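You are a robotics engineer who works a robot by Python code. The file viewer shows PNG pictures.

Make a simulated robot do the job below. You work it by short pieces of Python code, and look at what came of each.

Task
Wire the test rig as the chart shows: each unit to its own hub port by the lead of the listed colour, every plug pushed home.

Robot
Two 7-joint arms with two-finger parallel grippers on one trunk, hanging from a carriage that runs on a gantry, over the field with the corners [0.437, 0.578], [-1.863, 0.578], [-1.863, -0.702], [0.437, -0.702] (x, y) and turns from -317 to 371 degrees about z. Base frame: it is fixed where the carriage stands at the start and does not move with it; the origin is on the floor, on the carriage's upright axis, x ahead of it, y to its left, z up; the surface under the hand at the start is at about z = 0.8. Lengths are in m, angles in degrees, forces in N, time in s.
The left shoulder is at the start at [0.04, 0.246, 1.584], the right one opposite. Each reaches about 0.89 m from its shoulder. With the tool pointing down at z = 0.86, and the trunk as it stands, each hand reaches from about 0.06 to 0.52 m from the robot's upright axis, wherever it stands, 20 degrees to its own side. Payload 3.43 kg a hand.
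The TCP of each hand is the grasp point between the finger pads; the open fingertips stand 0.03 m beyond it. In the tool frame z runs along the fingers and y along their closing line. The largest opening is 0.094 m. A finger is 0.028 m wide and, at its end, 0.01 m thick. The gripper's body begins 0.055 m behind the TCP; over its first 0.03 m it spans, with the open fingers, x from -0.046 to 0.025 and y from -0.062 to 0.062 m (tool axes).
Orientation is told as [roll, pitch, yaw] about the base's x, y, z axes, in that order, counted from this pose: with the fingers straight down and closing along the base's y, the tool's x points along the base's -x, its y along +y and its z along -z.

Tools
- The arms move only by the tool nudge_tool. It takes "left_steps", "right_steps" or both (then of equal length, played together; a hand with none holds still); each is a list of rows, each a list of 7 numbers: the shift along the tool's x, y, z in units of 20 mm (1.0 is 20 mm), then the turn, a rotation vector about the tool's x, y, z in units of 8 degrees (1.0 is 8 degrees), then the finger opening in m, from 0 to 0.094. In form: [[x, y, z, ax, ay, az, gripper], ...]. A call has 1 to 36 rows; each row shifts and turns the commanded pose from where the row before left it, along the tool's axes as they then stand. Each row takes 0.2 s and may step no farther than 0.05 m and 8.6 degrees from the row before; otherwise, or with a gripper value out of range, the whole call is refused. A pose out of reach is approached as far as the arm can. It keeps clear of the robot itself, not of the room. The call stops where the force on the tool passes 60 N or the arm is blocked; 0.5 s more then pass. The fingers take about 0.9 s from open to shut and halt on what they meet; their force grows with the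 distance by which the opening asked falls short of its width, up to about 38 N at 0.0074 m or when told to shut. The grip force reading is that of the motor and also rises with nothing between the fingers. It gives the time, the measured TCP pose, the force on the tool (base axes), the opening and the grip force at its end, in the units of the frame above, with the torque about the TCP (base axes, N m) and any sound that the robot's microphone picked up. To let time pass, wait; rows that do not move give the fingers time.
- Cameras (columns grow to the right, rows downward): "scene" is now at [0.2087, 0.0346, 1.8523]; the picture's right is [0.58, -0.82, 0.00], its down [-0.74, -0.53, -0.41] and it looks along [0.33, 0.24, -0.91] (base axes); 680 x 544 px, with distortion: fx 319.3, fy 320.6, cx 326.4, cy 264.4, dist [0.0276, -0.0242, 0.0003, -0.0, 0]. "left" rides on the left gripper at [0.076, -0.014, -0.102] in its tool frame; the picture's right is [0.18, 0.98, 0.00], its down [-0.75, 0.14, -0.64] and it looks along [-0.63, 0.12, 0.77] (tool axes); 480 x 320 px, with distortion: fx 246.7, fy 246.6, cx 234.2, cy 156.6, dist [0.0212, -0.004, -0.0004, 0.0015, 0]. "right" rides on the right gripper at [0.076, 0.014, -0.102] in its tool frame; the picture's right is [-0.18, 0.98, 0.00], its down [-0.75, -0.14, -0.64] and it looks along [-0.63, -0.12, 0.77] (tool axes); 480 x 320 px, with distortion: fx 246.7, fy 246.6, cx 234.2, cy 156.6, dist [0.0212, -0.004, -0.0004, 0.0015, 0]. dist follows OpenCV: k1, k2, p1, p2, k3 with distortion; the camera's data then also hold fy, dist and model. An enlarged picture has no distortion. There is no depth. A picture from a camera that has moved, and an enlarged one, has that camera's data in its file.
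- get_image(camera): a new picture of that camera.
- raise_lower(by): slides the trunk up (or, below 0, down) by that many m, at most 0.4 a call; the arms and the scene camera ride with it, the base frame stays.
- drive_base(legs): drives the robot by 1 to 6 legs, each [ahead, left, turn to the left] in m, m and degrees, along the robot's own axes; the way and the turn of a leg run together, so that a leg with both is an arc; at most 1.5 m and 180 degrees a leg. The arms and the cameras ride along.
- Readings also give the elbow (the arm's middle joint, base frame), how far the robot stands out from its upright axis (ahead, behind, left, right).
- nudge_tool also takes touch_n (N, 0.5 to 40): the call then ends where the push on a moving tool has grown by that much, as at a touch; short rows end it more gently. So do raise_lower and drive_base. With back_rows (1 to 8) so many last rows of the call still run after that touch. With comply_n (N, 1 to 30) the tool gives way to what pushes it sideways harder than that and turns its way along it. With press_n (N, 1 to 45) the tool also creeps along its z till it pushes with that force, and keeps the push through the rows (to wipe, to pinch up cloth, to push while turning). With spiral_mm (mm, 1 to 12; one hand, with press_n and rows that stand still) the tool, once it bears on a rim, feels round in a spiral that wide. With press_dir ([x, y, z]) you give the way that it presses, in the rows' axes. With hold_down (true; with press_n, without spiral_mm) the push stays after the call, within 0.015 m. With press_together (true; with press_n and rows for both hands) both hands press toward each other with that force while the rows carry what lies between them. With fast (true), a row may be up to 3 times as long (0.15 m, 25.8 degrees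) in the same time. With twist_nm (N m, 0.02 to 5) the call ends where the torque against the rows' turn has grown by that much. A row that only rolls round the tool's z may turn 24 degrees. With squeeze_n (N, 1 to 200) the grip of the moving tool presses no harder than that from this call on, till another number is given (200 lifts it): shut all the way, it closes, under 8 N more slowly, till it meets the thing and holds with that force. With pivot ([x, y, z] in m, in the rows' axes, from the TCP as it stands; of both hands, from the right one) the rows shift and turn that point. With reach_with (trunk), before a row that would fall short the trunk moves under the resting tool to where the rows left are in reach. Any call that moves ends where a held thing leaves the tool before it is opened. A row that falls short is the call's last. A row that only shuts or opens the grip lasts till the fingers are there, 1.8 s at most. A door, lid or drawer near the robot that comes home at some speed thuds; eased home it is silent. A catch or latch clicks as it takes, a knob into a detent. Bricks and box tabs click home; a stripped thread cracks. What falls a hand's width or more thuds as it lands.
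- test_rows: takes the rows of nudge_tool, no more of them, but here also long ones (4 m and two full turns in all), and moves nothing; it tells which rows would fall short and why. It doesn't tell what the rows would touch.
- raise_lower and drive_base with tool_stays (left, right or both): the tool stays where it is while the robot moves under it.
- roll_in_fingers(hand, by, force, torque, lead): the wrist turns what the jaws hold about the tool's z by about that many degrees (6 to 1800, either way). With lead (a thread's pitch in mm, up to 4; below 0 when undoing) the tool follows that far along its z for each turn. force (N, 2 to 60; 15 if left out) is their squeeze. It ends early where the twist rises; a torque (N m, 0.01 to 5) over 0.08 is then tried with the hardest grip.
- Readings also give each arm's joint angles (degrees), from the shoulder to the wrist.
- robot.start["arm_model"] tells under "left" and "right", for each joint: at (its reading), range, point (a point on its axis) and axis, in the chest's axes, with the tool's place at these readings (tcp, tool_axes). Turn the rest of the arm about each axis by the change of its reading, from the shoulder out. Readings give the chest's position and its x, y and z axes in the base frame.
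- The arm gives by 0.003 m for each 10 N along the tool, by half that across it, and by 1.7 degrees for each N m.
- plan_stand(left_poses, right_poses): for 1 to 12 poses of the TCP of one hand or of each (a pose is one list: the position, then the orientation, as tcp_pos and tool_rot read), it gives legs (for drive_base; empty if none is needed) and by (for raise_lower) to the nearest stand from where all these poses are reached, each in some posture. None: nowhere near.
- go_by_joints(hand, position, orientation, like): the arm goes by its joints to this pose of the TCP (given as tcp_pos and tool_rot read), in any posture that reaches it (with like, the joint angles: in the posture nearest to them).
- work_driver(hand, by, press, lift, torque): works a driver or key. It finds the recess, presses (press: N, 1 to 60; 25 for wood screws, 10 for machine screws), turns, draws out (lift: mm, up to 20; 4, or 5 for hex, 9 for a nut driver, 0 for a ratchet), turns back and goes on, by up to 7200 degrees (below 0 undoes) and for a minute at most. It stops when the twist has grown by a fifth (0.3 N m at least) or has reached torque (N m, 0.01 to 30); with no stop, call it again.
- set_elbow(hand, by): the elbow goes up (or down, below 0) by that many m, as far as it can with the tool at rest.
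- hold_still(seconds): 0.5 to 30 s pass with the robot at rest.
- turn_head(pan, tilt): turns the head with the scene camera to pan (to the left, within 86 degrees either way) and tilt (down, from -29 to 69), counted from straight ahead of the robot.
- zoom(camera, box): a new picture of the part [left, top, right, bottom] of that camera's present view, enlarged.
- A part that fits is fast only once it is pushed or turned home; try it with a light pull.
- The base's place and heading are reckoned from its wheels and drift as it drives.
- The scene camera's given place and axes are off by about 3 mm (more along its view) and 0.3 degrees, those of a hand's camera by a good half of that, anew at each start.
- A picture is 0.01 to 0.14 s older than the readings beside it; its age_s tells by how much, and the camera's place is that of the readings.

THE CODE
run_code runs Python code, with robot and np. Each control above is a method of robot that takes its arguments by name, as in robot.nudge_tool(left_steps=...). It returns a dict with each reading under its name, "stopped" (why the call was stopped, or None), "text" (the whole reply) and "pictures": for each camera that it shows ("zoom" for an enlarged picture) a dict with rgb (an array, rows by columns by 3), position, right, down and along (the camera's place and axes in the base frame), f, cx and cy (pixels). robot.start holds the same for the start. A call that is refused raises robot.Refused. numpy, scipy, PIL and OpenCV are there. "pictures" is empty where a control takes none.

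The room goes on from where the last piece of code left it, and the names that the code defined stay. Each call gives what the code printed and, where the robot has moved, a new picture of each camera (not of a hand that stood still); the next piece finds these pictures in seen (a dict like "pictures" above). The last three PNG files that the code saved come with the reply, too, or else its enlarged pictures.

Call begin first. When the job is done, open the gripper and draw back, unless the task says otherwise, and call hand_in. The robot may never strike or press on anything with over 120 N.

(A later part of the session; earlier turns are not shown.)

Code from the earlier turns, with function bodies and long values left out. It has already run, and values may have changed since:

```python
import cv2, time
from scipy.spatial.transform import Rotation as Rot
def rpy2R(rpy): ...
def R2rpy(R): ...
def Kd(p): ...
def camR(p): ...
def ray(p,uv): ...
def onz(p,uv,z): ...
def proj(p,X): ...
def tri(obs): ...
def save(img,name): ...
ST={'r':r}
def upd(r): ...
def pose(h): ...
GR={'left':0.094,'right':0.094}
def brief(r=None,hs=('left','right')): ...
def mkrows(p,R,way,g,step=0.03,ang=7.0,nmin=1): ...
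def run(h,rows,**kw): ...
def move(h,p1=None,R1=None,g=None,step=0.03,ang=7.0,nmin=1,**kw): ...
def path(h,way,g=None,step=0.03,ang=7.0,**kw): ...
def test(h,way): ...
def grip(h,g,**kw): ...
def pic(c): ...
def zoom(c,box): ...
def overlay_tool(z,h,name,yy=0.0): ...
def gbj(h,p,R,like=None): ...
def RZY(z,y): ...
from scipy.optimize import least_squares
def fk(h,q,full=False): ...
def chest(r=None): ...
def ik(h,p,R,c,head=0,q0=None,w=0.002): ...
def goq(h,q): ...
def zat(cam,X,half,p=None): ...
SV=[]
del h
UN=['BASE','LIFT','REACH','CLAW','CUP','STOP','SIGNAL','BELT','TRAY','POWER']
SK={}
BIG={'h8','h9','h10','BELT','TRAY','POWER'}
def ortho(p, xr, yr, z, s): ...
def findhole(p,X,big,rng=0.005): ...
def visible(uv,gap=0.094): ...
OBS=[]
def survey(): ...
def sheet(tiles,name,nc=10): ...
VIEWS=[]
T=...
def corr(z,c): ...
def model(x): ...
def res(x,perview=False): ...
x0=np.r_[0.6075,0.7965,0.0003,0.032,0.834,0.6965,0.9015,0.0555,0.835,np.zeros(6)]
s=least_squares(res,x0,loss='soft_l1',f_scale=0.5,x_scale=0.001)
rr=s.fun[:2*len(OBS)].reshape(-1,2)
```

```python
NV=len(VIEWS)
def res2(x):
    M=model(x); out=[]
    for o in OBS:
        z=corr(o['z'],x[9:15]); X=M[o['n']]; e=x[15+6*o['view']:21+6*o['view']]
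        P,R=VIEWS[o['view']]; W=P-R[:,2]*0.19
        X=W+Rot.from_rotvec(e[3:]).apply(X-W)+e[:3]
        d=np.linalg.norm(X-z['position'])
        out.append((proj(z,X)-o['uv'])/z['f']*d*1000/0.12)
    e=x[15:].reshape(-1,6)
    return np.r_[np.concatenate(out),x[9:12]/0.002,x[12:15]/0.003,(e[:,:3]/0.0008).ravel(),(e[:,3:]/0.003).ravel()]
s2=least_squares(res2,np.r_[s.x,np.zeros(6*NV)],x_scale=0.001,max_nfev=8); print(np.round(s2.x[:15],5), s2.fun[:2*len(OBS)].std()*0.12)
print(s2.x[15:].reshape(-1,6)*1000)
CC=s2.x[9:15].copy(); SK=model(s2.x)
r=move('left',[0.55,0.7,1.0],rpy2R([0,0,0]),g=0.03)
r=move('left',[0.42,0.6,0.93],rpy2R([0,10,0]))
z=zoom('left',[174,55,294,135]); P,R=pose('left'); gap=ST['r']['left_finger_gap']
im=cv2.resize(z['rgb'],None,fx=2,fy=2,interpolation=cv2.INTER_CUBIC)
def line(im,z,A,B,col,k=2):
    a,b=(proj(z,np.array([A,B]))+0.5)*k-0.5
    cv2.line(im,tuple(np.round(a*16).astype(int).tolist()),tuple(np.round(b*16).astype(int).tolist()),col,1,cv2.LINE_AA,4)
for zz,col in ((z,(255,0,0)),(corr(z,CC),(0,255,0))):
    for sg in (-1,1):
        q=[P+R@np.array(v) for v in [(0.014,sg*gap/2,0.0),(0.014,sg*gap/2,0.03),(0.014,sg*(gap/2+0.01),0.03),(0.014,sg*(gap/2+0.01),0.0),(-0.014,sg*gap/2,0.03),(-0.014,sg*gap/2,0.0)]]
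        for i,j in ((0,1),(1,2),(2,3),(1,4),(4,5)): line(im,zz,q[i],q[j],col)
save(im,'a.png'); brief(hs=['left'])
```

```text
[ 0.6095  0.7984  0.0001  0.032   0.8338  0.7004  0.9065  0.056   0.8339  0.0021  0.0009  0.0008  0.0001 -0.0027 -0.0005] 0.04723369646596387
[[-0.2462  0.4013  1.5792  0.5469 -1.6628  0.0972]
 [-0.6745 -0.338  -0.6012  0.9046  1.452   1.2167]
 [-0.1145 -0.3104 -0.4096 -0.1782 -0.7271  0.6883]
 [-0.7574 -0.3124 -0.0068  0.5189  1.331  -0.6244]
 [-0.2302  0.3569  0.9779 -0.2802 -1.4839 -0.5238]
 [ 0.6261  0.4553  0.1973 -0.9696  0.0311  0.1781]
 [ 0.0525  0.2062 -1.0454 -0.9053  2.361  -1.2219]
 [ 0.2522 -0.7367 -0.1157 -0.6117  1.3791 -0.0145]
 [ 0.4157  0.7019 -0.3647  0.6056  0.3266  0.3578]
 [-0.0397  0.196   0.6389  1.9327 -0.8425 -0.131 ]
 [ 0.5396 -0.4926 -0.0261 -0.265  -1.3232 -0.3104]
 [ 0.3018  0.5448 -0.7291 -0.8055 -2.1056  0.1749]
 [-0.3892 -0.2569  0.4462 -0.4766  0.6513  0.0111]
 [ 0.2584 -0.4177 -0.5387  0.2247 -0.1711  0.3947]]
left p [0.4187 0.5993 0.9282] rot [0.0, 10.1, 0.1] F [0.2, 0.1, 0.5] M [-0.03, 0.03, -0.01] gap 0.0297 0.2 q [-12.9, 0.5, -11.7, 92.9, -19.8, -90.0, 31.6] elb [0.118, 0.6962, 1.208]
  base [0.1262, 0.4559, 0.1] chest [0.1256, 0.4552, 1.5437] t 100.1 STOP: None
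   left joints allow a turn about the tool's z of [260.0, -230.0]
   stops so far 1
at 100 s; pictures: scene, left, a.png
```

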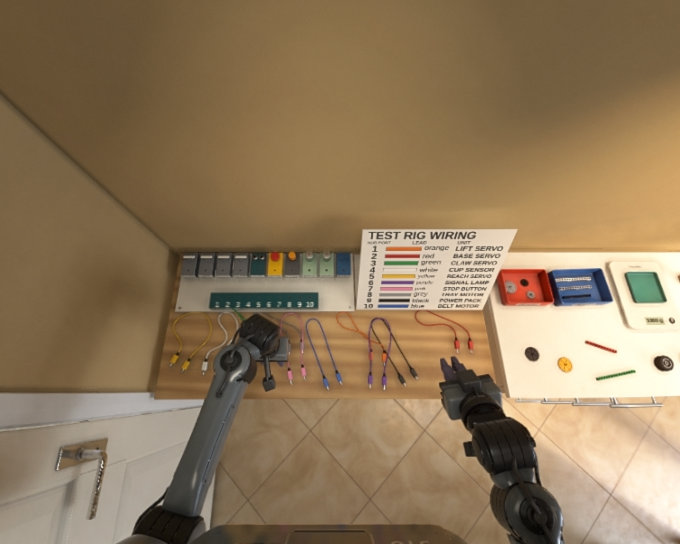

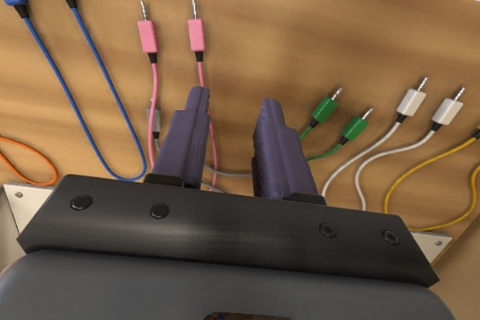

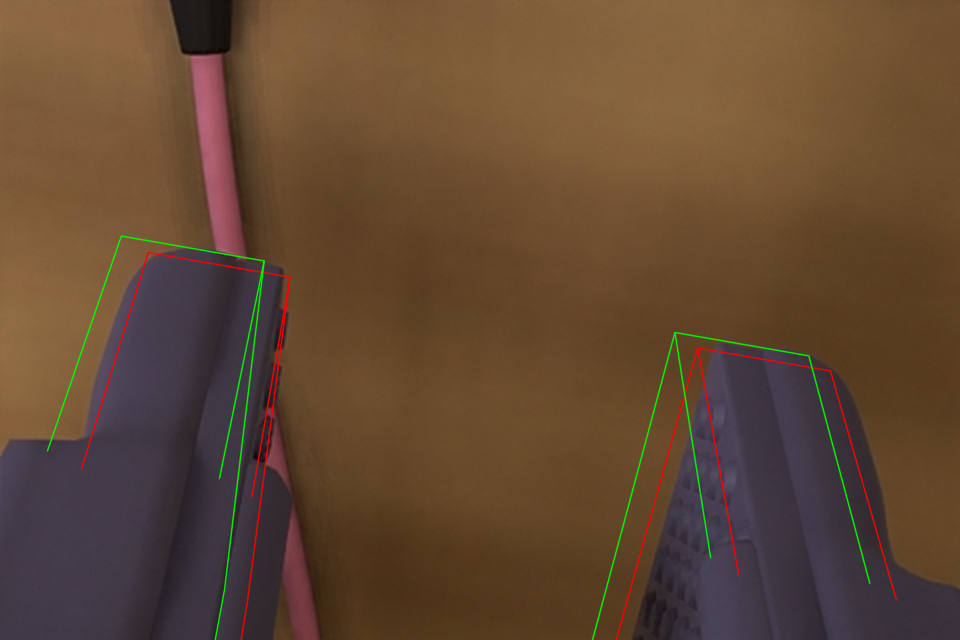

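```python
CC=np.array([-0.0004,0.0005,0.0005,0,0,0])
def lpic(): return corr(pic('left'),CC)
def lzat(X,half,p=None): return corr(zat('left',X,half,p),CC)
DESK=0.800
EZ=np.array([0,0,1.])
CT=np.array([-0.014,0,0.03])
def dirv(a): return np.array([np.cos(np.radians(a)),np.sin(np.radians(a)),0])
def Rgrasp(d,th):
    s,c=np.sin(np.radians(th)),np.cos(np.radians(th))
    z=s*d-c*EZ; x=c*d+s*EZ
    return np.c_[x,np.cross(z,x),z]
def gpose(front,d,th,back,hgt):
    # front: centre of the body's front face (xy); finger corner 'back' behind it and 'hgt' over the desk
    R=Rgrasp(d,th); C=np.array([front[0],front[1],DESK+hgt])-d*back
    return C-R@CT,R
def gridded(p,X,z,w=0.035,s=0.0001,step=0.01):
    im=ortho(p,(X[0]-w,X[0]+w),(X[1]-w,X[1]+w),z,s).copy()
    for x in np.arange(np.ceil((X[0]-w)/step)*step,X[0]+w,step):
        v=int(round((X[0]+w-x)/s)); cv2.putText(im,'%.3f'%x,(2,v-2),0,0.4,(255,255,255)); cv2.line(im,(0,v),(8,v),(255,255,255))
        for y in np.arange(np.ceil((X[1]-w)/step)*step,X[1]+w,step):
            u=int(round((X[1]+w-y)/s)); cv2.drawMarker(im,(u,v),(0,255,255),cv2.MARKER_CROSS,5,1)
    for y in np.arange(np.ceil((X[1]-w)/step)*step,X[1]+w,step):
        u=int(round((X[1]+w-y)/s)); cv2.putText(im,'%.3f'%y,(u-18,12),0,0.4,(255,255,255))
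    return im
d=np.array([-0.939,-0.343,0]); d/=np.linalg.norm(d); front=np.array([0.3398,0.4523,0.806])-d*0.010
P,R=gpose(front,d,50,0.020,0.001)
w=[(P+[0.03,0.01,0.05],R)]
print(test('left',w+[(P,R)]))
```

```text
left hand would fall short: row 4 (row 4: the arm is stretched; short by 0.02 m and 0.0 degrees; the last pose is in reach with the trunk moved by -0.1 m; with reach_with the robot looks for a place from which the rows are in reach)
at 100 s; pictures: scene
```

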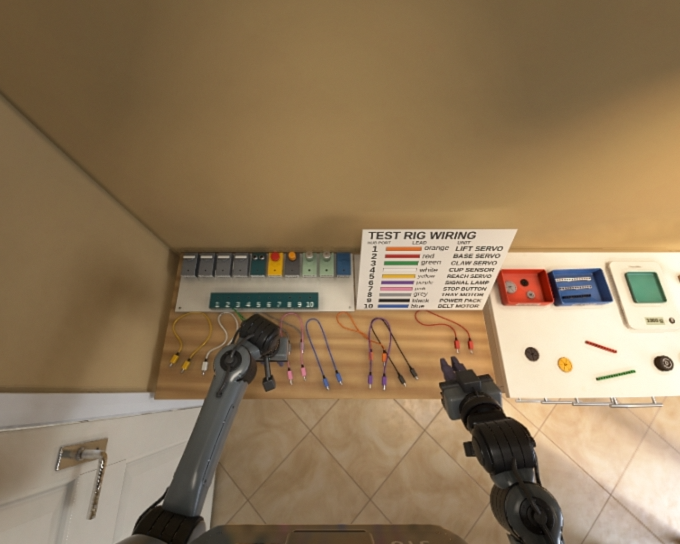

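```python
r=move('left',[0.42,0.6,0.97],rpy2R([0,10,0]))
r=upd(robot.drive_base(legs=[[0,0,-35]])); brief()
r=upd(robot.turn_head(pan=35,tilt=69))
print(test('left',w+[(P,R)]))
```

```text
left p [0.4328 0.5783 0.9716] rot [-0.1, 10.1, -4.5] F [-0.8, 0.6, -0.7] M [0.01, -0.02, 0.0] gap 0.0297 0.0 q [-14.7, -2.0, -9.0, 100.9, -20.6, -97.2, 29.4] elb [0.1329, 0.6886, 1.2084]
right p [0.3564 0.1725 1.1004] rot [-8.6, -37.3, 10.2] F [0.9, -0.1, -0.1] M [-0.02, 0.0, -0.03] gap 0.0123 0.1 q [-55.1, 12.1, -0.1, 138.1, 0.4, -44.8, 0.1] elb [-0.111, 0.1561, 1.3266]
  base [0.122, 0.4607, -4.8] chest [0.1255, 0.4551, 1.5437] t 103.7 STOP: stopped in leg 1: the robot was blocked (the scanner: something stands in the base's way); the commanded pose is now the measured one
   stops so far 2
   stopped in leg 1 the robot was blocked (the scanner: something stands in the base's way); the commanded pose is now the measured one
left hand would fall short: row 2, 3, 4 (row 2: the arm would meet the robot's body; short by 0.02 m and 7.0 degrees; another posture of the arm reaches the last pose; with reach_with the robot looks for a place from which the rows are in reach)
at 105 s; pictures: scene, right, left
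```

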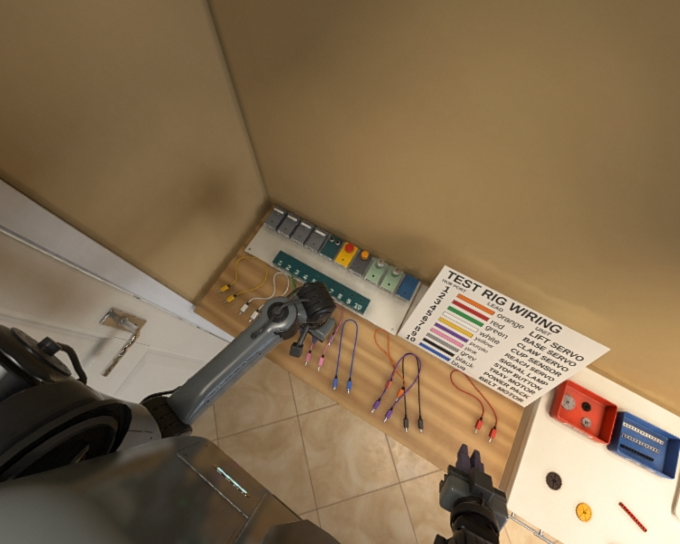

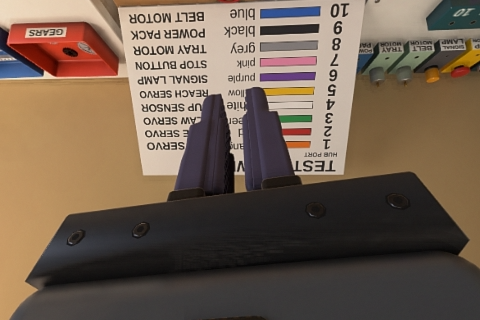

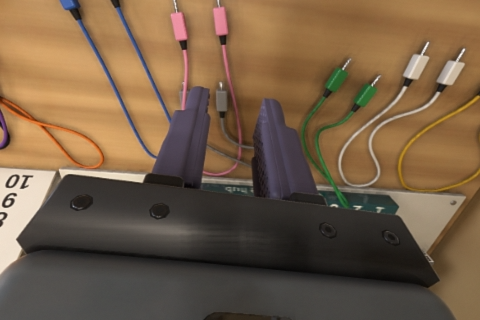

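```python
def drive_to(x,y,hd=0,**kw):
    bx,by,bh=ST['r']['robot x, y, heading']
    c,s=np.cos(np.radians(bh)),np.sin(np.radians(bh)); dx,dy=x-bx,y-by
    r=upd(robot.drive_base(legs=[[float(c*dx+s*dy),float(-s*dx+c*dy),float(hd-bh)]],**kw))
    if r['stopped']: print('STOPPED',r['stopped'])
    return r
def trunk_to(z,**kw):
    r=upd(robot.raise_lower(by=float(z-ST['r']['chest position'][2]),**kw))
    if r['stopped']: print('STOPPED',r['stopped'])
    return r
r=drive_to(0.11,0.46,0)
r=drive_to(0.11,0.30,0); robot.turn_head(pan=25,tilt=69); brief()
def bestz(P,R,c=None,dist=0.672):
    c=chest()[0] if c is None else c
    S=c+np.array([0.04,0.2462,0]); W=P-R[:,2]*0.19
    return W[2]+np.sqrt(dist**2-np.sum((W-S)[:2]**2))
for dist in (0.66,0.67,0.68,0.69):
    zc=bestz(P,R,dist=dist); c=chest()[0].copy(); c[2]=zc; print(dist,zc,ik('left',P,R,c))
```

```text
left p [0.4064 0.4508 0.9736] rot [-0.2, 10.1, -0.1] F [-0.8, -0.2, -1.0] M [0.01, -0.01, -0.02] gap 0.0297 0.1 q [-14.6, -2.0, -9.0, 101.0, -20.6, -97.2, 29.3] elb [0.0938, 0.5329, 1.2083]
right p [0.362  0.0402 1.1013] rot [-8.5, -37.3, 14.6] F [1.2, 0.0, -0.2] M [0.01, -0.03, -0.03] gap 0.0123 0.1 q [-55.1, 12.2, -0.1, 138.0, 0.4, -44.8, 0.1] elb [-0.1053, -0.0105, 1.3267]
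  base [0.1052, 0.3067, -0.1] chest [0.1085, 0.304, 1.5442] t 107.8 STOP: None
   stops so far 2
0.66 1.4991399436363075 (array([   9.,   -9.,   10.,   50.,    8., -106.,    7.]), 0.0, 0.0, array([0.23, 0.5 , 1.17]))
0.67 1.5111864924780352 (array([  11.,   -9.,   11.,   45.,    8., -103.,    7.]), 0.0, 0.0, array([0.24, 0.51, 1.19]))
0.68 1.5231538923010826 (array([  13.,   -8.,   12.,   39.,    7., -100.,    8.]), 0.0, 0.0, array([0.26, 0.51, 1.2 ]))
0.69 1.5350470264036027 (array([ 17.,  -7.,  13.,  32.,   6., -96.,   9.]), 0.0, 0.0, array([0.27, 0.51, 1.22]))
at 109 s; pictures: scene, right, left
```

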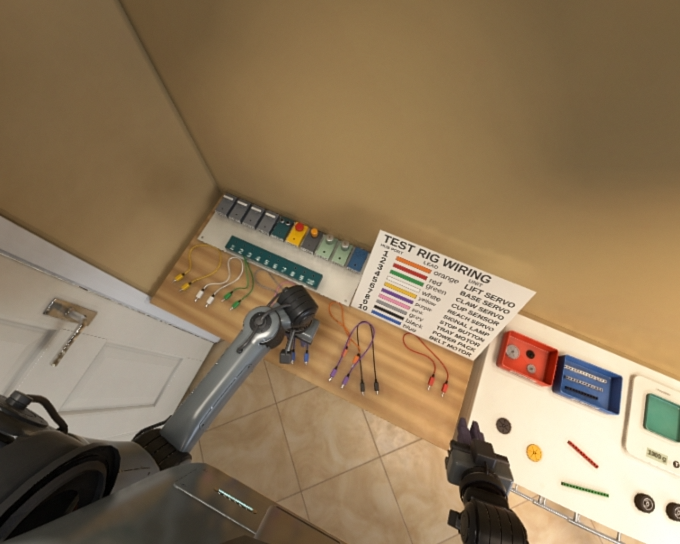

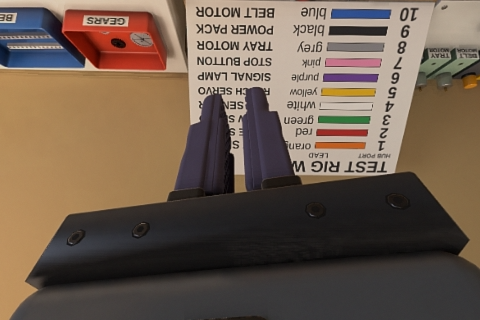

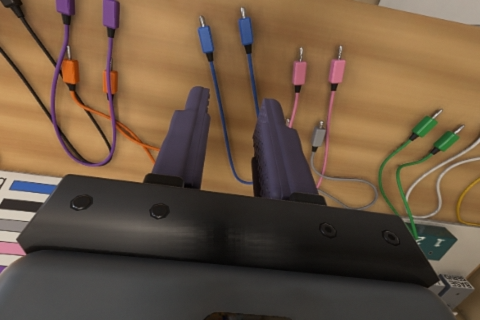

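```python
zc=bestz(P,R,dist=0.688)
r=trunk_to(zc+0.04)
w=[(P+[0,0,0.05],Rgrasp(d,15)),(P+[0,0,0.04],R)]
t=test('left',w); print(t)
if 'every row' in t:
    r=path('left',w); brief(hs=['left'])
    z=lzat(front-d*0.01,60); save(gridded(z,front-d*0.01,0.806),'a.png'); Z1=z
```

```text
every row is in reach
left p [0.3813 0.4679 0.8722] rot [0.2, 50.2, 20.2] F [0.2, 0.2, 0.1] M [-0.03, -0.03, 0.01] gap 0.0297 0.0 q [15.5, -6.1, 15.9, 33.6, -13.2, -97.0, 24.7] elb [0.2691, 0.5222, 1.2559]
  base [0.1052, 0.3062, -0.1] chest [0.1094, 0.3043, 1.5716] t 112.7 STOP: None
   left joints allow a turn about the tool's z of [220.0, -190.0]
   stops so far 2
at 113 s; pictures: scene, right, left, a.png
```

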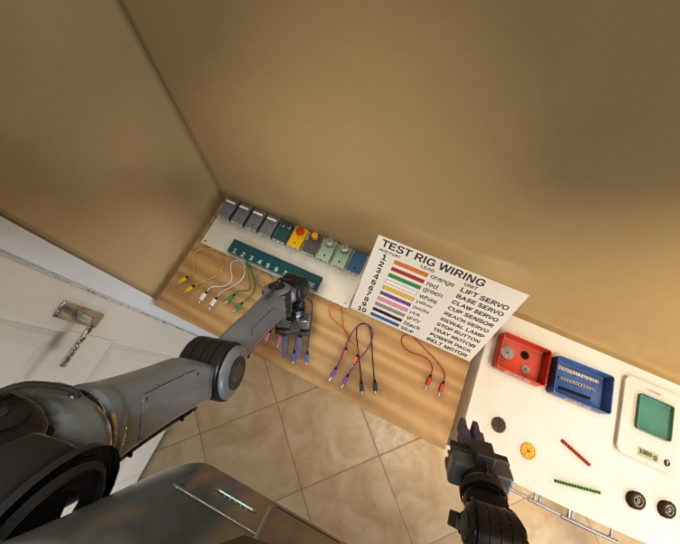

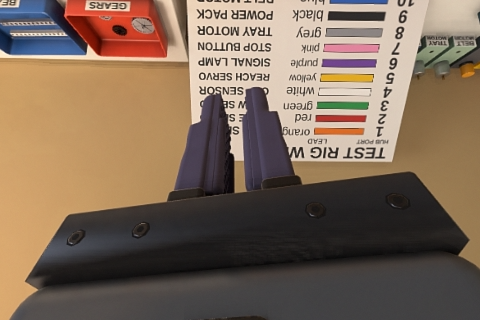

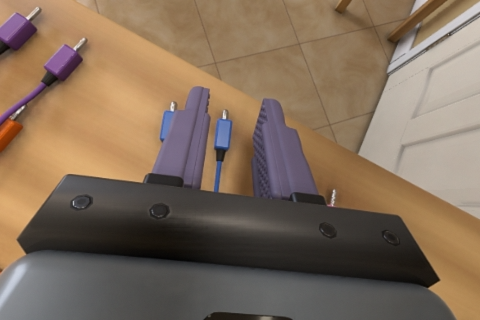

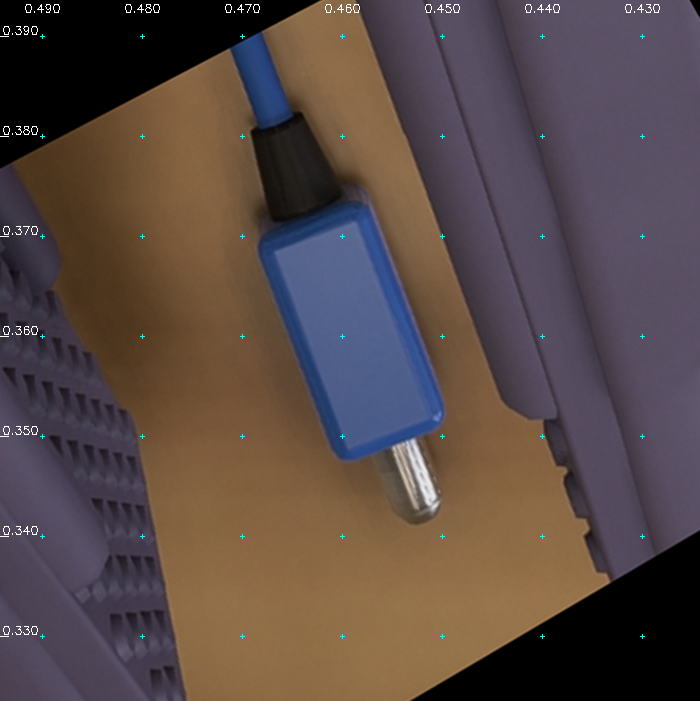

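```python
from scipy.optimize import minimize
from scipy.ndimage import map_coordinates
_s=np.array([[np.cos(a)*np.cos(b),np.sin(a)*np.cos(b),np.sin(b)] for a in np.linspace(0,2*np.pi,8,endpoint=False) for b in (-0.8,0,0.8)]+[[0,0,1],[0,0,-1]])
DIM={'W':0.0115,'L':0.024,'pinB':0.0100,'pinS':0.014,'boot':0.009}
def plugparts(big,D=None):
    D=D or DIM; r=0.0015; W=D['W'];L=D['L']
    body=np.array([[x,y,z] for x in (-r,-L+r) for y in (-W/2+r,W/2-r) for z in (-W/2+r,W/2-r)])
    body=(body[:,None]+_s[None]*r).reshape(-1,3)
    cir=np.array([[0,np.cos(a),np.sin(a)] for a in np.linspace(0,2*np.pi,12,endpoint=False)])
    pr,pl=(0.00275,D['pinB']) if big else (0.00175,D['pinS'])
    pin=np.vstack([cir*pr,cir*pr+[pl-pr*0.9,0,0],cir*pr*0.5+[pl,0,0]])
    boot=np.vstack([cir*0.0036+[-L,0,0],cir*0.0026+[-L-D['boot'],0,0]])
    return body,pin,boot
def fproj(p,X):
    C=(X-p['position'])@p['_R']; return C[:,:2]/C[:,2:]*p['f']+[p['cx'],p['cy']]
def hulls(p,F,Rp,parts):
    return [cv2.convexHull(fproj(p,F+q@Rp.T).astype(np.float32),clockwise=False)[:,0].astype(float) for q in parts]
def samp(hl,n):
    a=np.vstack([hl,hl[:1]]); e=np.diff(a,axis=0); l=np.linalg.norm(e,axis=1); cs=np.r_[0,np.cumsum(l)]
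    t=(np.arange(n)+0.5)/n*cs[-1]; i=np.clip(np.searchsorted(cs,t)-1,0,len(l)-1)
    pt=a[i]+e[i]*((t-cs[i])/l[i])[:,None]; nn=np.c_[e[i,1],-e[i,0]]/l[i][:,None]
    return pt,nn
def inhull(hl,pt):
    a=hl; e=np.roll(hl,-1,0)-hl
    cr=e[None,:,0]*(pt[:,None,1]-a[None,:,1])-e[None,:,1]*(pt[:,None,0]-a[None,:,0])
    return (cr>0).all(1)|(cr<0).all(1)
def edgescore(p,img,F,Rp,parts,off):
    hs=hulls(p,F,Rp,parts); sc=0
    for k,(hl,n) in enumerate(zip(hs,(80,30,24))):
        pt,nn=samp(hl,n)
        if k>0:
            m=~inhull(hs[0],pt); pt,nn=pt[m],nn[m]
            if len(pt)==0: continue
        q=np.vstack([pt+nn*off,pt-nn*off]).astype(np.float32)
        v=cv2.remap(img,q[None,:,0],q[None,:,1],cv2.INTER_LINEAR,borderMode=cv2.BORDER_REPLICATE)[0]
        dd=np.linalg.norm(v[:len(pt)]-v[len(pt):],axis=1)
        sc+=np.mean(np.tanh(dd/35))*(2.0,0.7,0.7)[k]
    return sc
def Rplug(a,pitch=0,roll=0): return Rot.from_euler('xyz',[roll,pitch,a],degrees=True).as_matrix()
def labim(p,sig):
    im=cv2.cvtColor(np.ascontiguousarray(p['rgb']),cv2.COLOR_RGB2LAB).astype(np.float32); im[...,1:]*=1.6
    return cv2.GaussianBlur(im,(0,0),sig)
def fitplug(p,F0,a0,big,rng=0.004,arng=8,z=None):
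    p=dict(p); p['_R']=camR(p); parts=plugparts(big); z=DESK+DIM['W']/2 if z is None else z
    mm=p['f']/np.linalg.norm(np.array([F0[0],F0[1],z])-p['position'])/1000
    img=labim(p,0.7*mm); best=[]
    for dx in np.arange(-rng,rng+1e-6,0.002):
        for dy in np.arange(-rng,rng+1e-6,0.002):
            for da in np.arange(-arng,arng+0.1,4):
                best.append((edgescore(p,img,np.array([F0[0]+dx,F0[1]+dy,z]),Rplug(a0+da),parts,1.3*mm),F0[0]+dx,F0[1]+dy,a0+da))
    best.sort(reverse=True); out=[]
    img2=labim(p,0.25*mm)
    for b in best[:3]:
        x=np.array([b[1]*1000,b[2]*1000,b[3]/3])
        for im_,off in ((img,1.0*mm),(img2,0.45*mm)):
            f=lambda v:-edgescore(p,im_,np.array([v[0]/1000,v[1]/1000,z]),Rplug(v[2]*3),parts,off)
            o=minimize(f,x,method='Nelder-Mead',options=dict(initial_simplex=np.vstack([x,x+np.eye(3)*0.6]),xatol=0.03,fatol=1e-3)); x=o.x
        out.append((o.fun,tuple(x)))
    sc,x=min(out)
    return np.array([x[0]/1000,x[1]/1000,z]),x[2]*3,-sc
def drawplug(p,F,Rp,big,im=None,col=(0,255,0),k=1):
    p=dict(p); p['_R']=camR(p)
    if im is None: im=cv2.resize(np.ascontiguousarray(p['rgb']),None,fx=k,fy=k,interpolation=cv2.INTER_CUBIC)
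    for hl in hulls(p,F,Rp,plugparts(big)):
        cv2.polylines(im,[np.round(((hl+0.5)*k-0.5)*16).astype(np.int32)],True,col,1,cv2.LINE_AA,4)
    return im
t0=time.time()
z=lzat(front-d*0.01,48)
F,a,sc=fitplug(z,front,200,True); print(F,a,sc,time.time()-t0)
save(drawplug(z,F,Rplug(a),True,k=2),'a.png')
```

```text
[0.3506 0.4553 0.8058] 200.0482009681506 2.5702242851257324 1.9778449535369873
at 113 s; pictures: a.png
```

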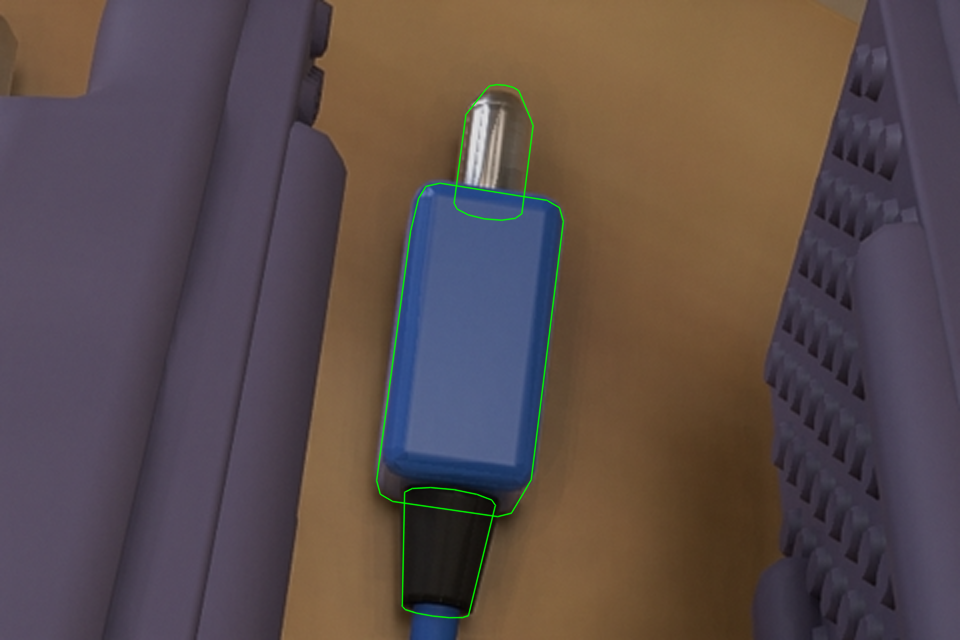

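```python
TH=50; BACK=0.0200
d=dirv(a); P,R=gpose(F,d,TH,BACK,0.0)
r=move('left',P+[0,0,0.041],R,g=0.026)
r=upd(robot.raise_lower(by=-0.033)); brief(hs=['left'])
r=upd(robot.raise_lower(by=-0.013,touch_n=2.5)); brief(hs=['left'])
r=upd(robot.hold_still(seconds=0.5)); brief(hs=['left'])
p_,R_=pose('left'); C=p_+R_@CT; print('corner',C)
z=lzat(F-d*0.01,60)
F2,a2,sc=fitplug(z,F,a,True,rng=0.002,arng=0,z=C[2]+DIM['W']/2); print(F2,a2,sc,'back',(F2-C)@d,'side',(F2-C)@R_[:,1])
save(drawplug(z,F2,Rplug(a2),True,k=2),'a.png')
```

```text
left p [0.3842 0.4677 0.8377] rot [-0.5, 49.6, 19.7] F [-0.4, 0.9, 0.8] M [0.04, -0.02, 0.0] gap 0.0258 0.0 q [16.2, -5.6, 16.2, 32.0, -15.9, -95.8, 26.9] elb [0.2733, 0.5247, 1.2213]
  base [0.1052, 0.3063, -0.1] chest [0.1097, 0.3043, 1.539] t 114.7 STOP: None
   stops so far 2
left p [0.3819 0.4664 0.8303] rot [-0.2, 49.8, 19.8] F [-1.0, -1.7, 1.2] M [-0.05, 0.06, 0.05] gap 0.0258 0.1 q [16.1, -5.7, 16.2, 32.2, -16.0, -96.0, 27.0] elb [0.273, 0.5244, 1.2167]
  base [0.1052, 0.3062, -0.1] chest [0.1102, 0.3043, 1.5306] t 116.0 STOP: the force on the tool changed by as much as was asked; the commanded pose is now the measured one
   stops so far 2
left p [0.3818 0.4665 0.8304] rot [-0.4, 49.8, 19.7] F [0.04, -0.21, 0.22] M [0.0, 0.0, 0.0] gap 0.0258 0.1 q [16.0, -5.8, 16.2, 32.5, -16.0, -96.0, 27.0] elb [0.2732, 0.5191, 1.216]
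  base [0.1052, 0.3063, -0.1] chest [0.1101, 0.3044, 1.5307] t 116.5 STOP: None
   stops so far 2
corner [0.3688 0.4616 0.8003]
[0.3511 0.4553 0.8061] 200.13754315162117 2.462510585784912 back 0.01878762273615199 side 5.518935407596009e-05
at 117 s; pictures: scene, right, left, a.png
```

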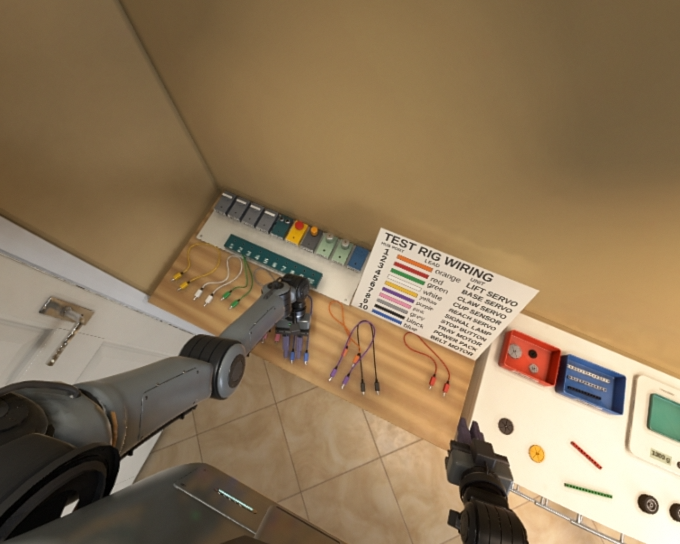

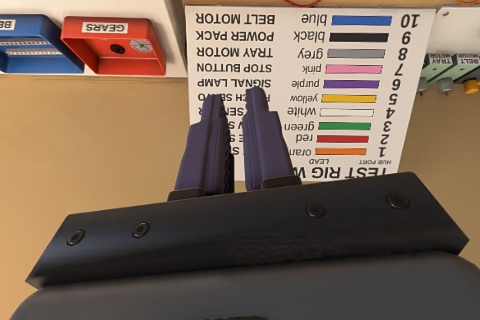

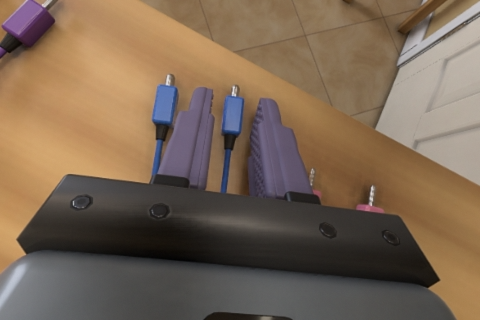

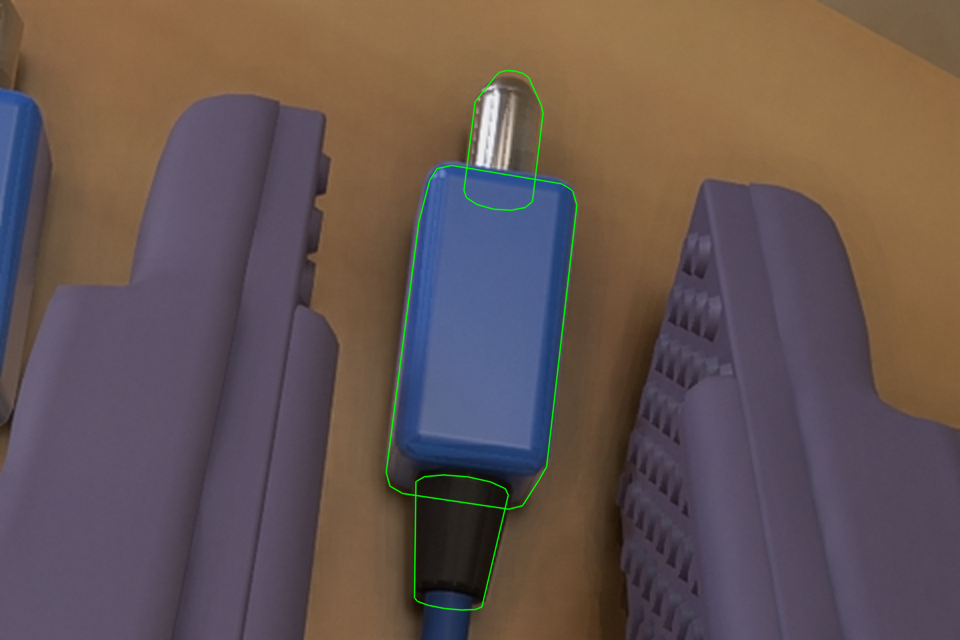

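```python
def rel(h,dp,n=1,g=None,**kw):
    p,R=pose(h)
    if g is not None: GR[h]=g
    v=R.T@np.array(dp,float)/n/0.02
    return run(h,[[float(v[0]),float(v[1]),float(v[2]),0,0,0,GR[h]]]*n,**kw)
r=rel('left',-d*0.0012+[0,0,0.0006]); brief(hs=['left'])
r=grip('left',0.0); brief(hs=['left'])
BOX=[176,62,296,142]
za=corr(zoom('left',BOX),CC); Pa=pose('left')
F3,a3,sc=fitplug(za,F2,a2,True,rng=0.002,arng=0,z=C[2]+DIM['W']/2); print(F3,a3,sc)
Ft=Pa[1].T@(F3-Pa[0]); Rt=Pa[1].T@Rplug(a3); print(Ft,Rt)
r=upd(robot.raise_lower(by=0.04)); brief(hs=['left'])
zb=corr(zoom('left',BOX),CC); Pb=pose('left')
save(np.hstack([drawplug(za,F3,Rplug(a3),True),drawplug(zb,Pb[0]+Pb[1]@Ft,Pb[1]@Rt,True)]),'a.png')
```

```text
left p [0.3841 0.4674 0.8314] rot [-0.4, 49.8, 19.7] F [-0.1, 0.3, 0.1] M [-0.02, 0.01, 0.0] gap 0.0258 0.0 q [15.9, -5.8, 16.3, 32.9, -16.1, -96.2, 27.1] elb [0.272, 0.5267, 1.2136]
  base [0.1052, 0.3062, -0.1] chest [0.1101, 0.3044, 1.5307] t 117.0 STOP: None
   left joints allow a turn about the tool's z of [220.0, -190.0]
   stops so far 2
left p [0.384  0.4673 0.8313] rot [-0.4, 49.8, 19.7] F [0.4, -0.02, -0.03] M [-0.02, 0.02, -0.06] gap 0.0108 38.1 q [15.9, -5.8, 16.3, 32.9, -16.1, -96.2, 27.1] elb [0.272, 0.5267, 1.2136]
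  base [0.1052, 0.3062, -0.1] chest [0.1101, 0.3043, 1.5307] t 117.8 STOP: None
   left joints allow a turn about the tool's z of [220.0, -190.0]
   stops so far 2
[0.352  0.4548 0.8061] 203.8926339751477 1.502413034439087
[ 0.0029 -0.0007  0.0425] [[ 0.6437 -0.0472  0.7638]
 [-0.0678 -0.9977 -0.0045]
 [ 0.7622 -0.0489 -0.6454]]
left p [0.3841 0.4676 0.8716] rot [-0.4, 49.8, 19.7] F [-0.4, 0.0, -0.3] M [0.0, 0.0, 0.0] gap 0.0108 37.5 q [16.0, -5.7, 16.3, 32.7, -15.9, -96.1, 26.9] elb [0.2718, 0.5234, 1.2548]
  base [0.1052, 0.3063, -0.1] chest [0.1098, 0.3043, 1.571] t 118.9 STOP: None
   stops so far 2
at 119 s; pictures: scene, right, left, a.png
```

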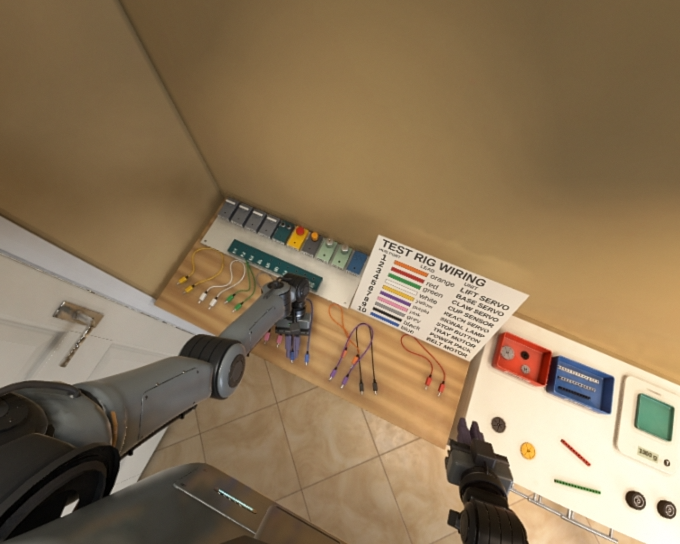

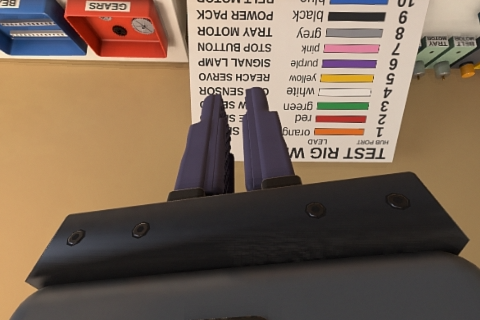

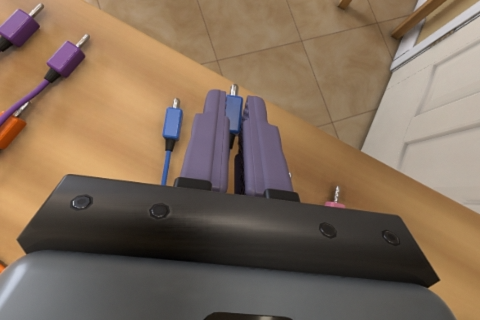

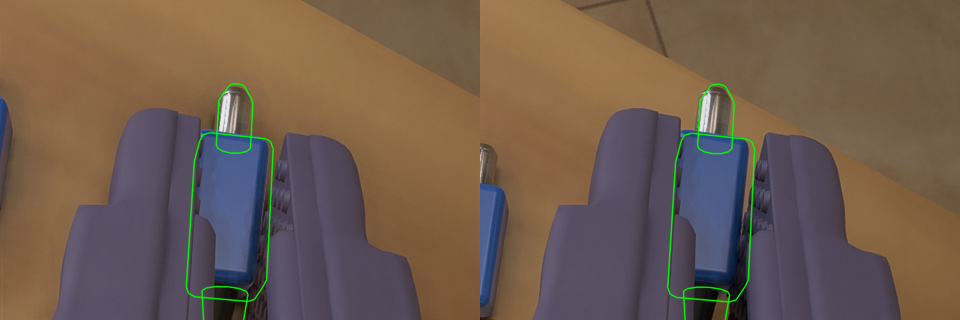

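```python
DIM['pinB']=0.0095; DIM['W']=0.0118
def inhand(th,back,up,lat=0):
    s,c=np.sin(np.radians(th)),np.cos(np.radians(th))
    a=np.array([c,0,s]); u=np.array([s,0,-c])
    return CT+a*back+u*up+[0,lat,0], np.c_[a,np.cross(u,a),u]
def fitheld(big,th,back0,up,z=None,PR=None):
    z=z or corr(zoom('left',BOX),CC); P,R=PR or pose('left')
    p=dict(z); p['_R']=camR(p); parts=plugparts(big); mm=p['f']/140.
    img=labim(p,0.2*mm)
    def sc(b,l):
        Ft,Rt=inhand(th,b,up,l); hs=hulls(p,P+R@Ft,R@Rt,parts)
        pt,nn=samp(hs[1],50); m=~inhull(hs[0],pt); A,N=pt[m],nn[m]
        pt,nn=samp(hs[0],160); ax=fproj(p,np.array([P+R@Ft,P+R@(Ft+Rt[:,0]*0.01)])); ax=ax[1]-ax[0]; ax/=np.linalg.norm(ax)
        cen=hs[0].mean(0); nn=nn*np.sign(((pt-cen)*nn).sum(1))[:,None]
        m=nn@ax>0.8; A=np.vstack([A,pt[m]]);N=np.vstack([N,nn[m]])
        q=np.vstack([A+N*0.4*mm,A-N*0.4*mm]).astype(np.float32)
        v=cv2.remap(img,q[None,:,0],q[None,:,1],cv2.INTER_LINEAR)[0]
        return np.mean(np.tanh(np.linalg.norm(v[:len(A)]-v[len(A):],axis=1)/35))
    best=max((sc(b,l),b,l) for b in back0+np.arange(-0.002,0.00201,0.0002) for l in np.arange(-0.001,0.00101,0.0002))
    Ft,Rt=inhand(th,best[1],up,best[2])
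    return dict(Ft=Ft,Rt=Rt,big=big,th=th,up=up,back=best[1],lat=best[2],sc=best[0],tip=Ft+Rt[:,0]*(DIM['pinB'] if big else DIM['pinS']),im=drawplug(z,P+R@Ft,R@Rt,big))
HD=fitheld(True,49.8,0.020,0.005); print({k:v for k,v in HD.items() if k!='im'}); save(HD['im'],'a.png')
def Rins(yaw=0,th=None): return rpy2R([0,-(90-(th or HD['th'])),yaw])
def tippose(X,R): return np.array(X)-R@HD['tip'],R
w=[([0.43,0.48,0.93],rpy2R([0,10,10])),tippose([0.56,0.51,0.90],Rins()),tippose(SK['BELT']+[0,0,0.06],Rins()),tippose(SK['BELT']+[0,0,0.0],Rins())]
print(test('left',w))
r=path('left',w[:2],step=0.02,ang=6); brief(hs=['left'])
def head(X=(0.55,0.55,0.83),half=80,name='b.png'):
    z=zat('scene',X,half); save(z['rgb'],name); return z
z=head()
```

```text
{'Ft': array([ 0.003 , -0.001 ,  0.0424]), 'Rt': array([[ 0.6455,  0.    ,  0.7638],
       [ 0.    , -1.    ,  0.    ],
       [ 0.7638,  0.    , -0.6455]]), 'big': True, 'th': 49.8, 'up': 0.005, 'back': np.float64(0.0204), 'lat': np.float64(-0.001), 'sc': np.float32(0.7897271), 'tip': array([ 0.0091, -0.001 ,  0.0496])}
every row is in reach
left p [0.5363 0.5121 0.9439] rot [-0.1, -40.2, 0.0] F [0.4, 0.3, -0.8] M [0.0, 0.04, 0.01] gap 0.0108 38.1 q [-7.4, 23.6, -36.5, 86.3, 15.8, -34.7, 31.9] elb [0.134, 0.6709, 1.2532]
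  base [0.1052, 0.3063, -0.1] chest [0.1098, 0.3044, 1.5711] t 122.5 STOP: None
   left joints allow a turn about the tool's z of [300.0, -110.0]
   stops so far 2
at 122 s; pictures: scene, left, a.png, b.png
```

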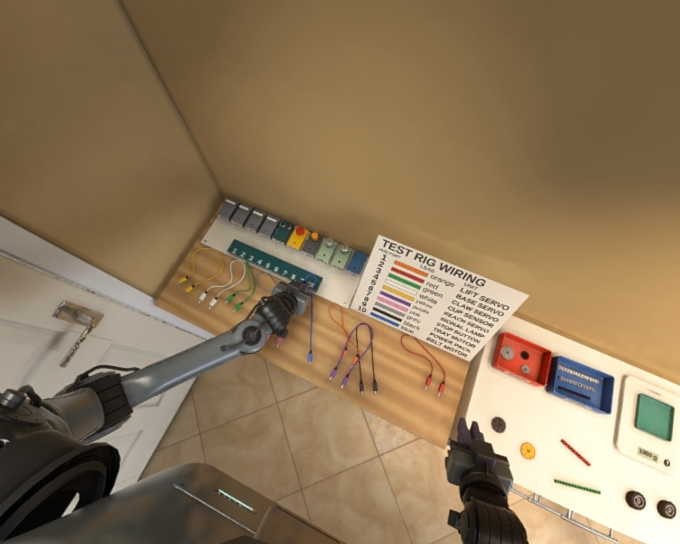

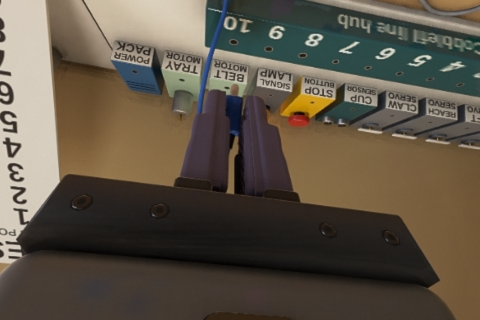

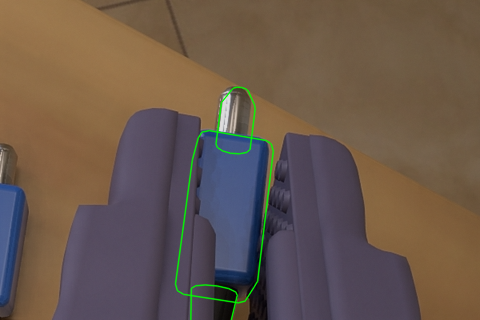

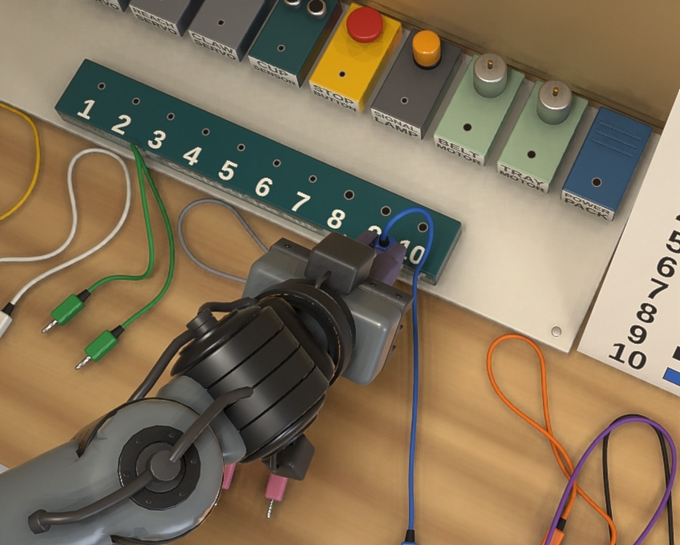

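```python
z1=corr(zoom('left',[194,75,274,128]),CC); z2=corr(zoom('left',[194,110,274,163]),CC)
P,R=pose('left'); Ft,Rt=inhand(49.8,0.0204,0.005,0)
save(np.vstack([np.hstack([z['rgb'],drawplug(z,P+R@Ft,R@Rt,True)]) for z in (z1,z2)]),'a.png')
```

```text
at 122 s; pictures: a.png
```

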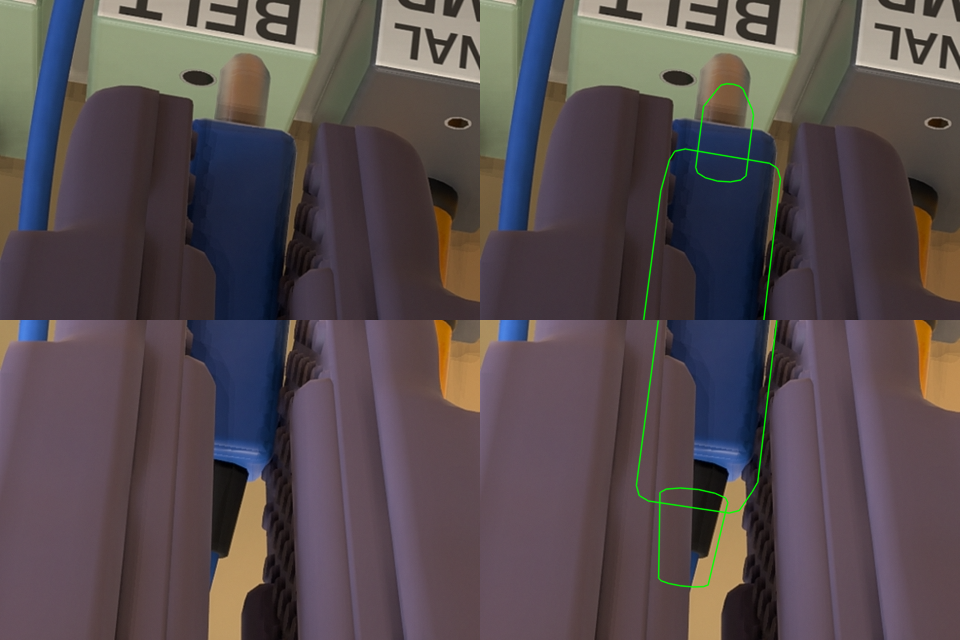

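```python
def still(t=0.5): return upd(robot.hold_still(seconds=t))
r=still(); brief(hs=['left'])
p=pic('left'); P,R=pose('left')
CAMT=R.T@(p['position']-P); CAMR=R.T@camR(p); print(CAMT,CAMR.T)
def toolof(p):
    # tool pose that goes with an (already corrected) hand picture
    Rc=camR(p); R=Rc@CAMR.T; return p['position']-Rc@CC[:3]-R@CAMT,R
z1=corr(zoom('left',[194,75,274,128]),CC); z2=corr(zoom('left',[194,110,274,163]),CC)
P,R=toolof(z1); Ft,Rt=inhand(49.8,0.0204,0.005,0)
save(np.vstack([np.hstack([z['rgb'],drawplug(z,P+R@Ft,R@Rt,True)]) for z in (z1,z2)]),'a.png')
```

```text
left p [0.536  0.512  0.9437] rot [0.0, -40.1, -0.1] F [0.02, 0.12, 0.25] M [-0.03, 0.04, 0.02] gap 0.0108 38.4 q [-7.5, 23.6, -36.5, 86.4, 15.8, -34.7, 31.9] elb [0.134, 0.6709, 1.2532]
  base [0.1052, 0.3062, -0.1] chest [0.1098, 0.3043, 1.5711] t 123.0 STOP: None
   stops so far 2
[ 0.0784 -0.0138 -0.1018] [[ 0.1856  0.9826 -0.0004]
 [-0.7533  0.1421 -0.6422]
 [-0.6309  0.1195  0.7666]]
at 123 s; pictures: scene, a.png
```

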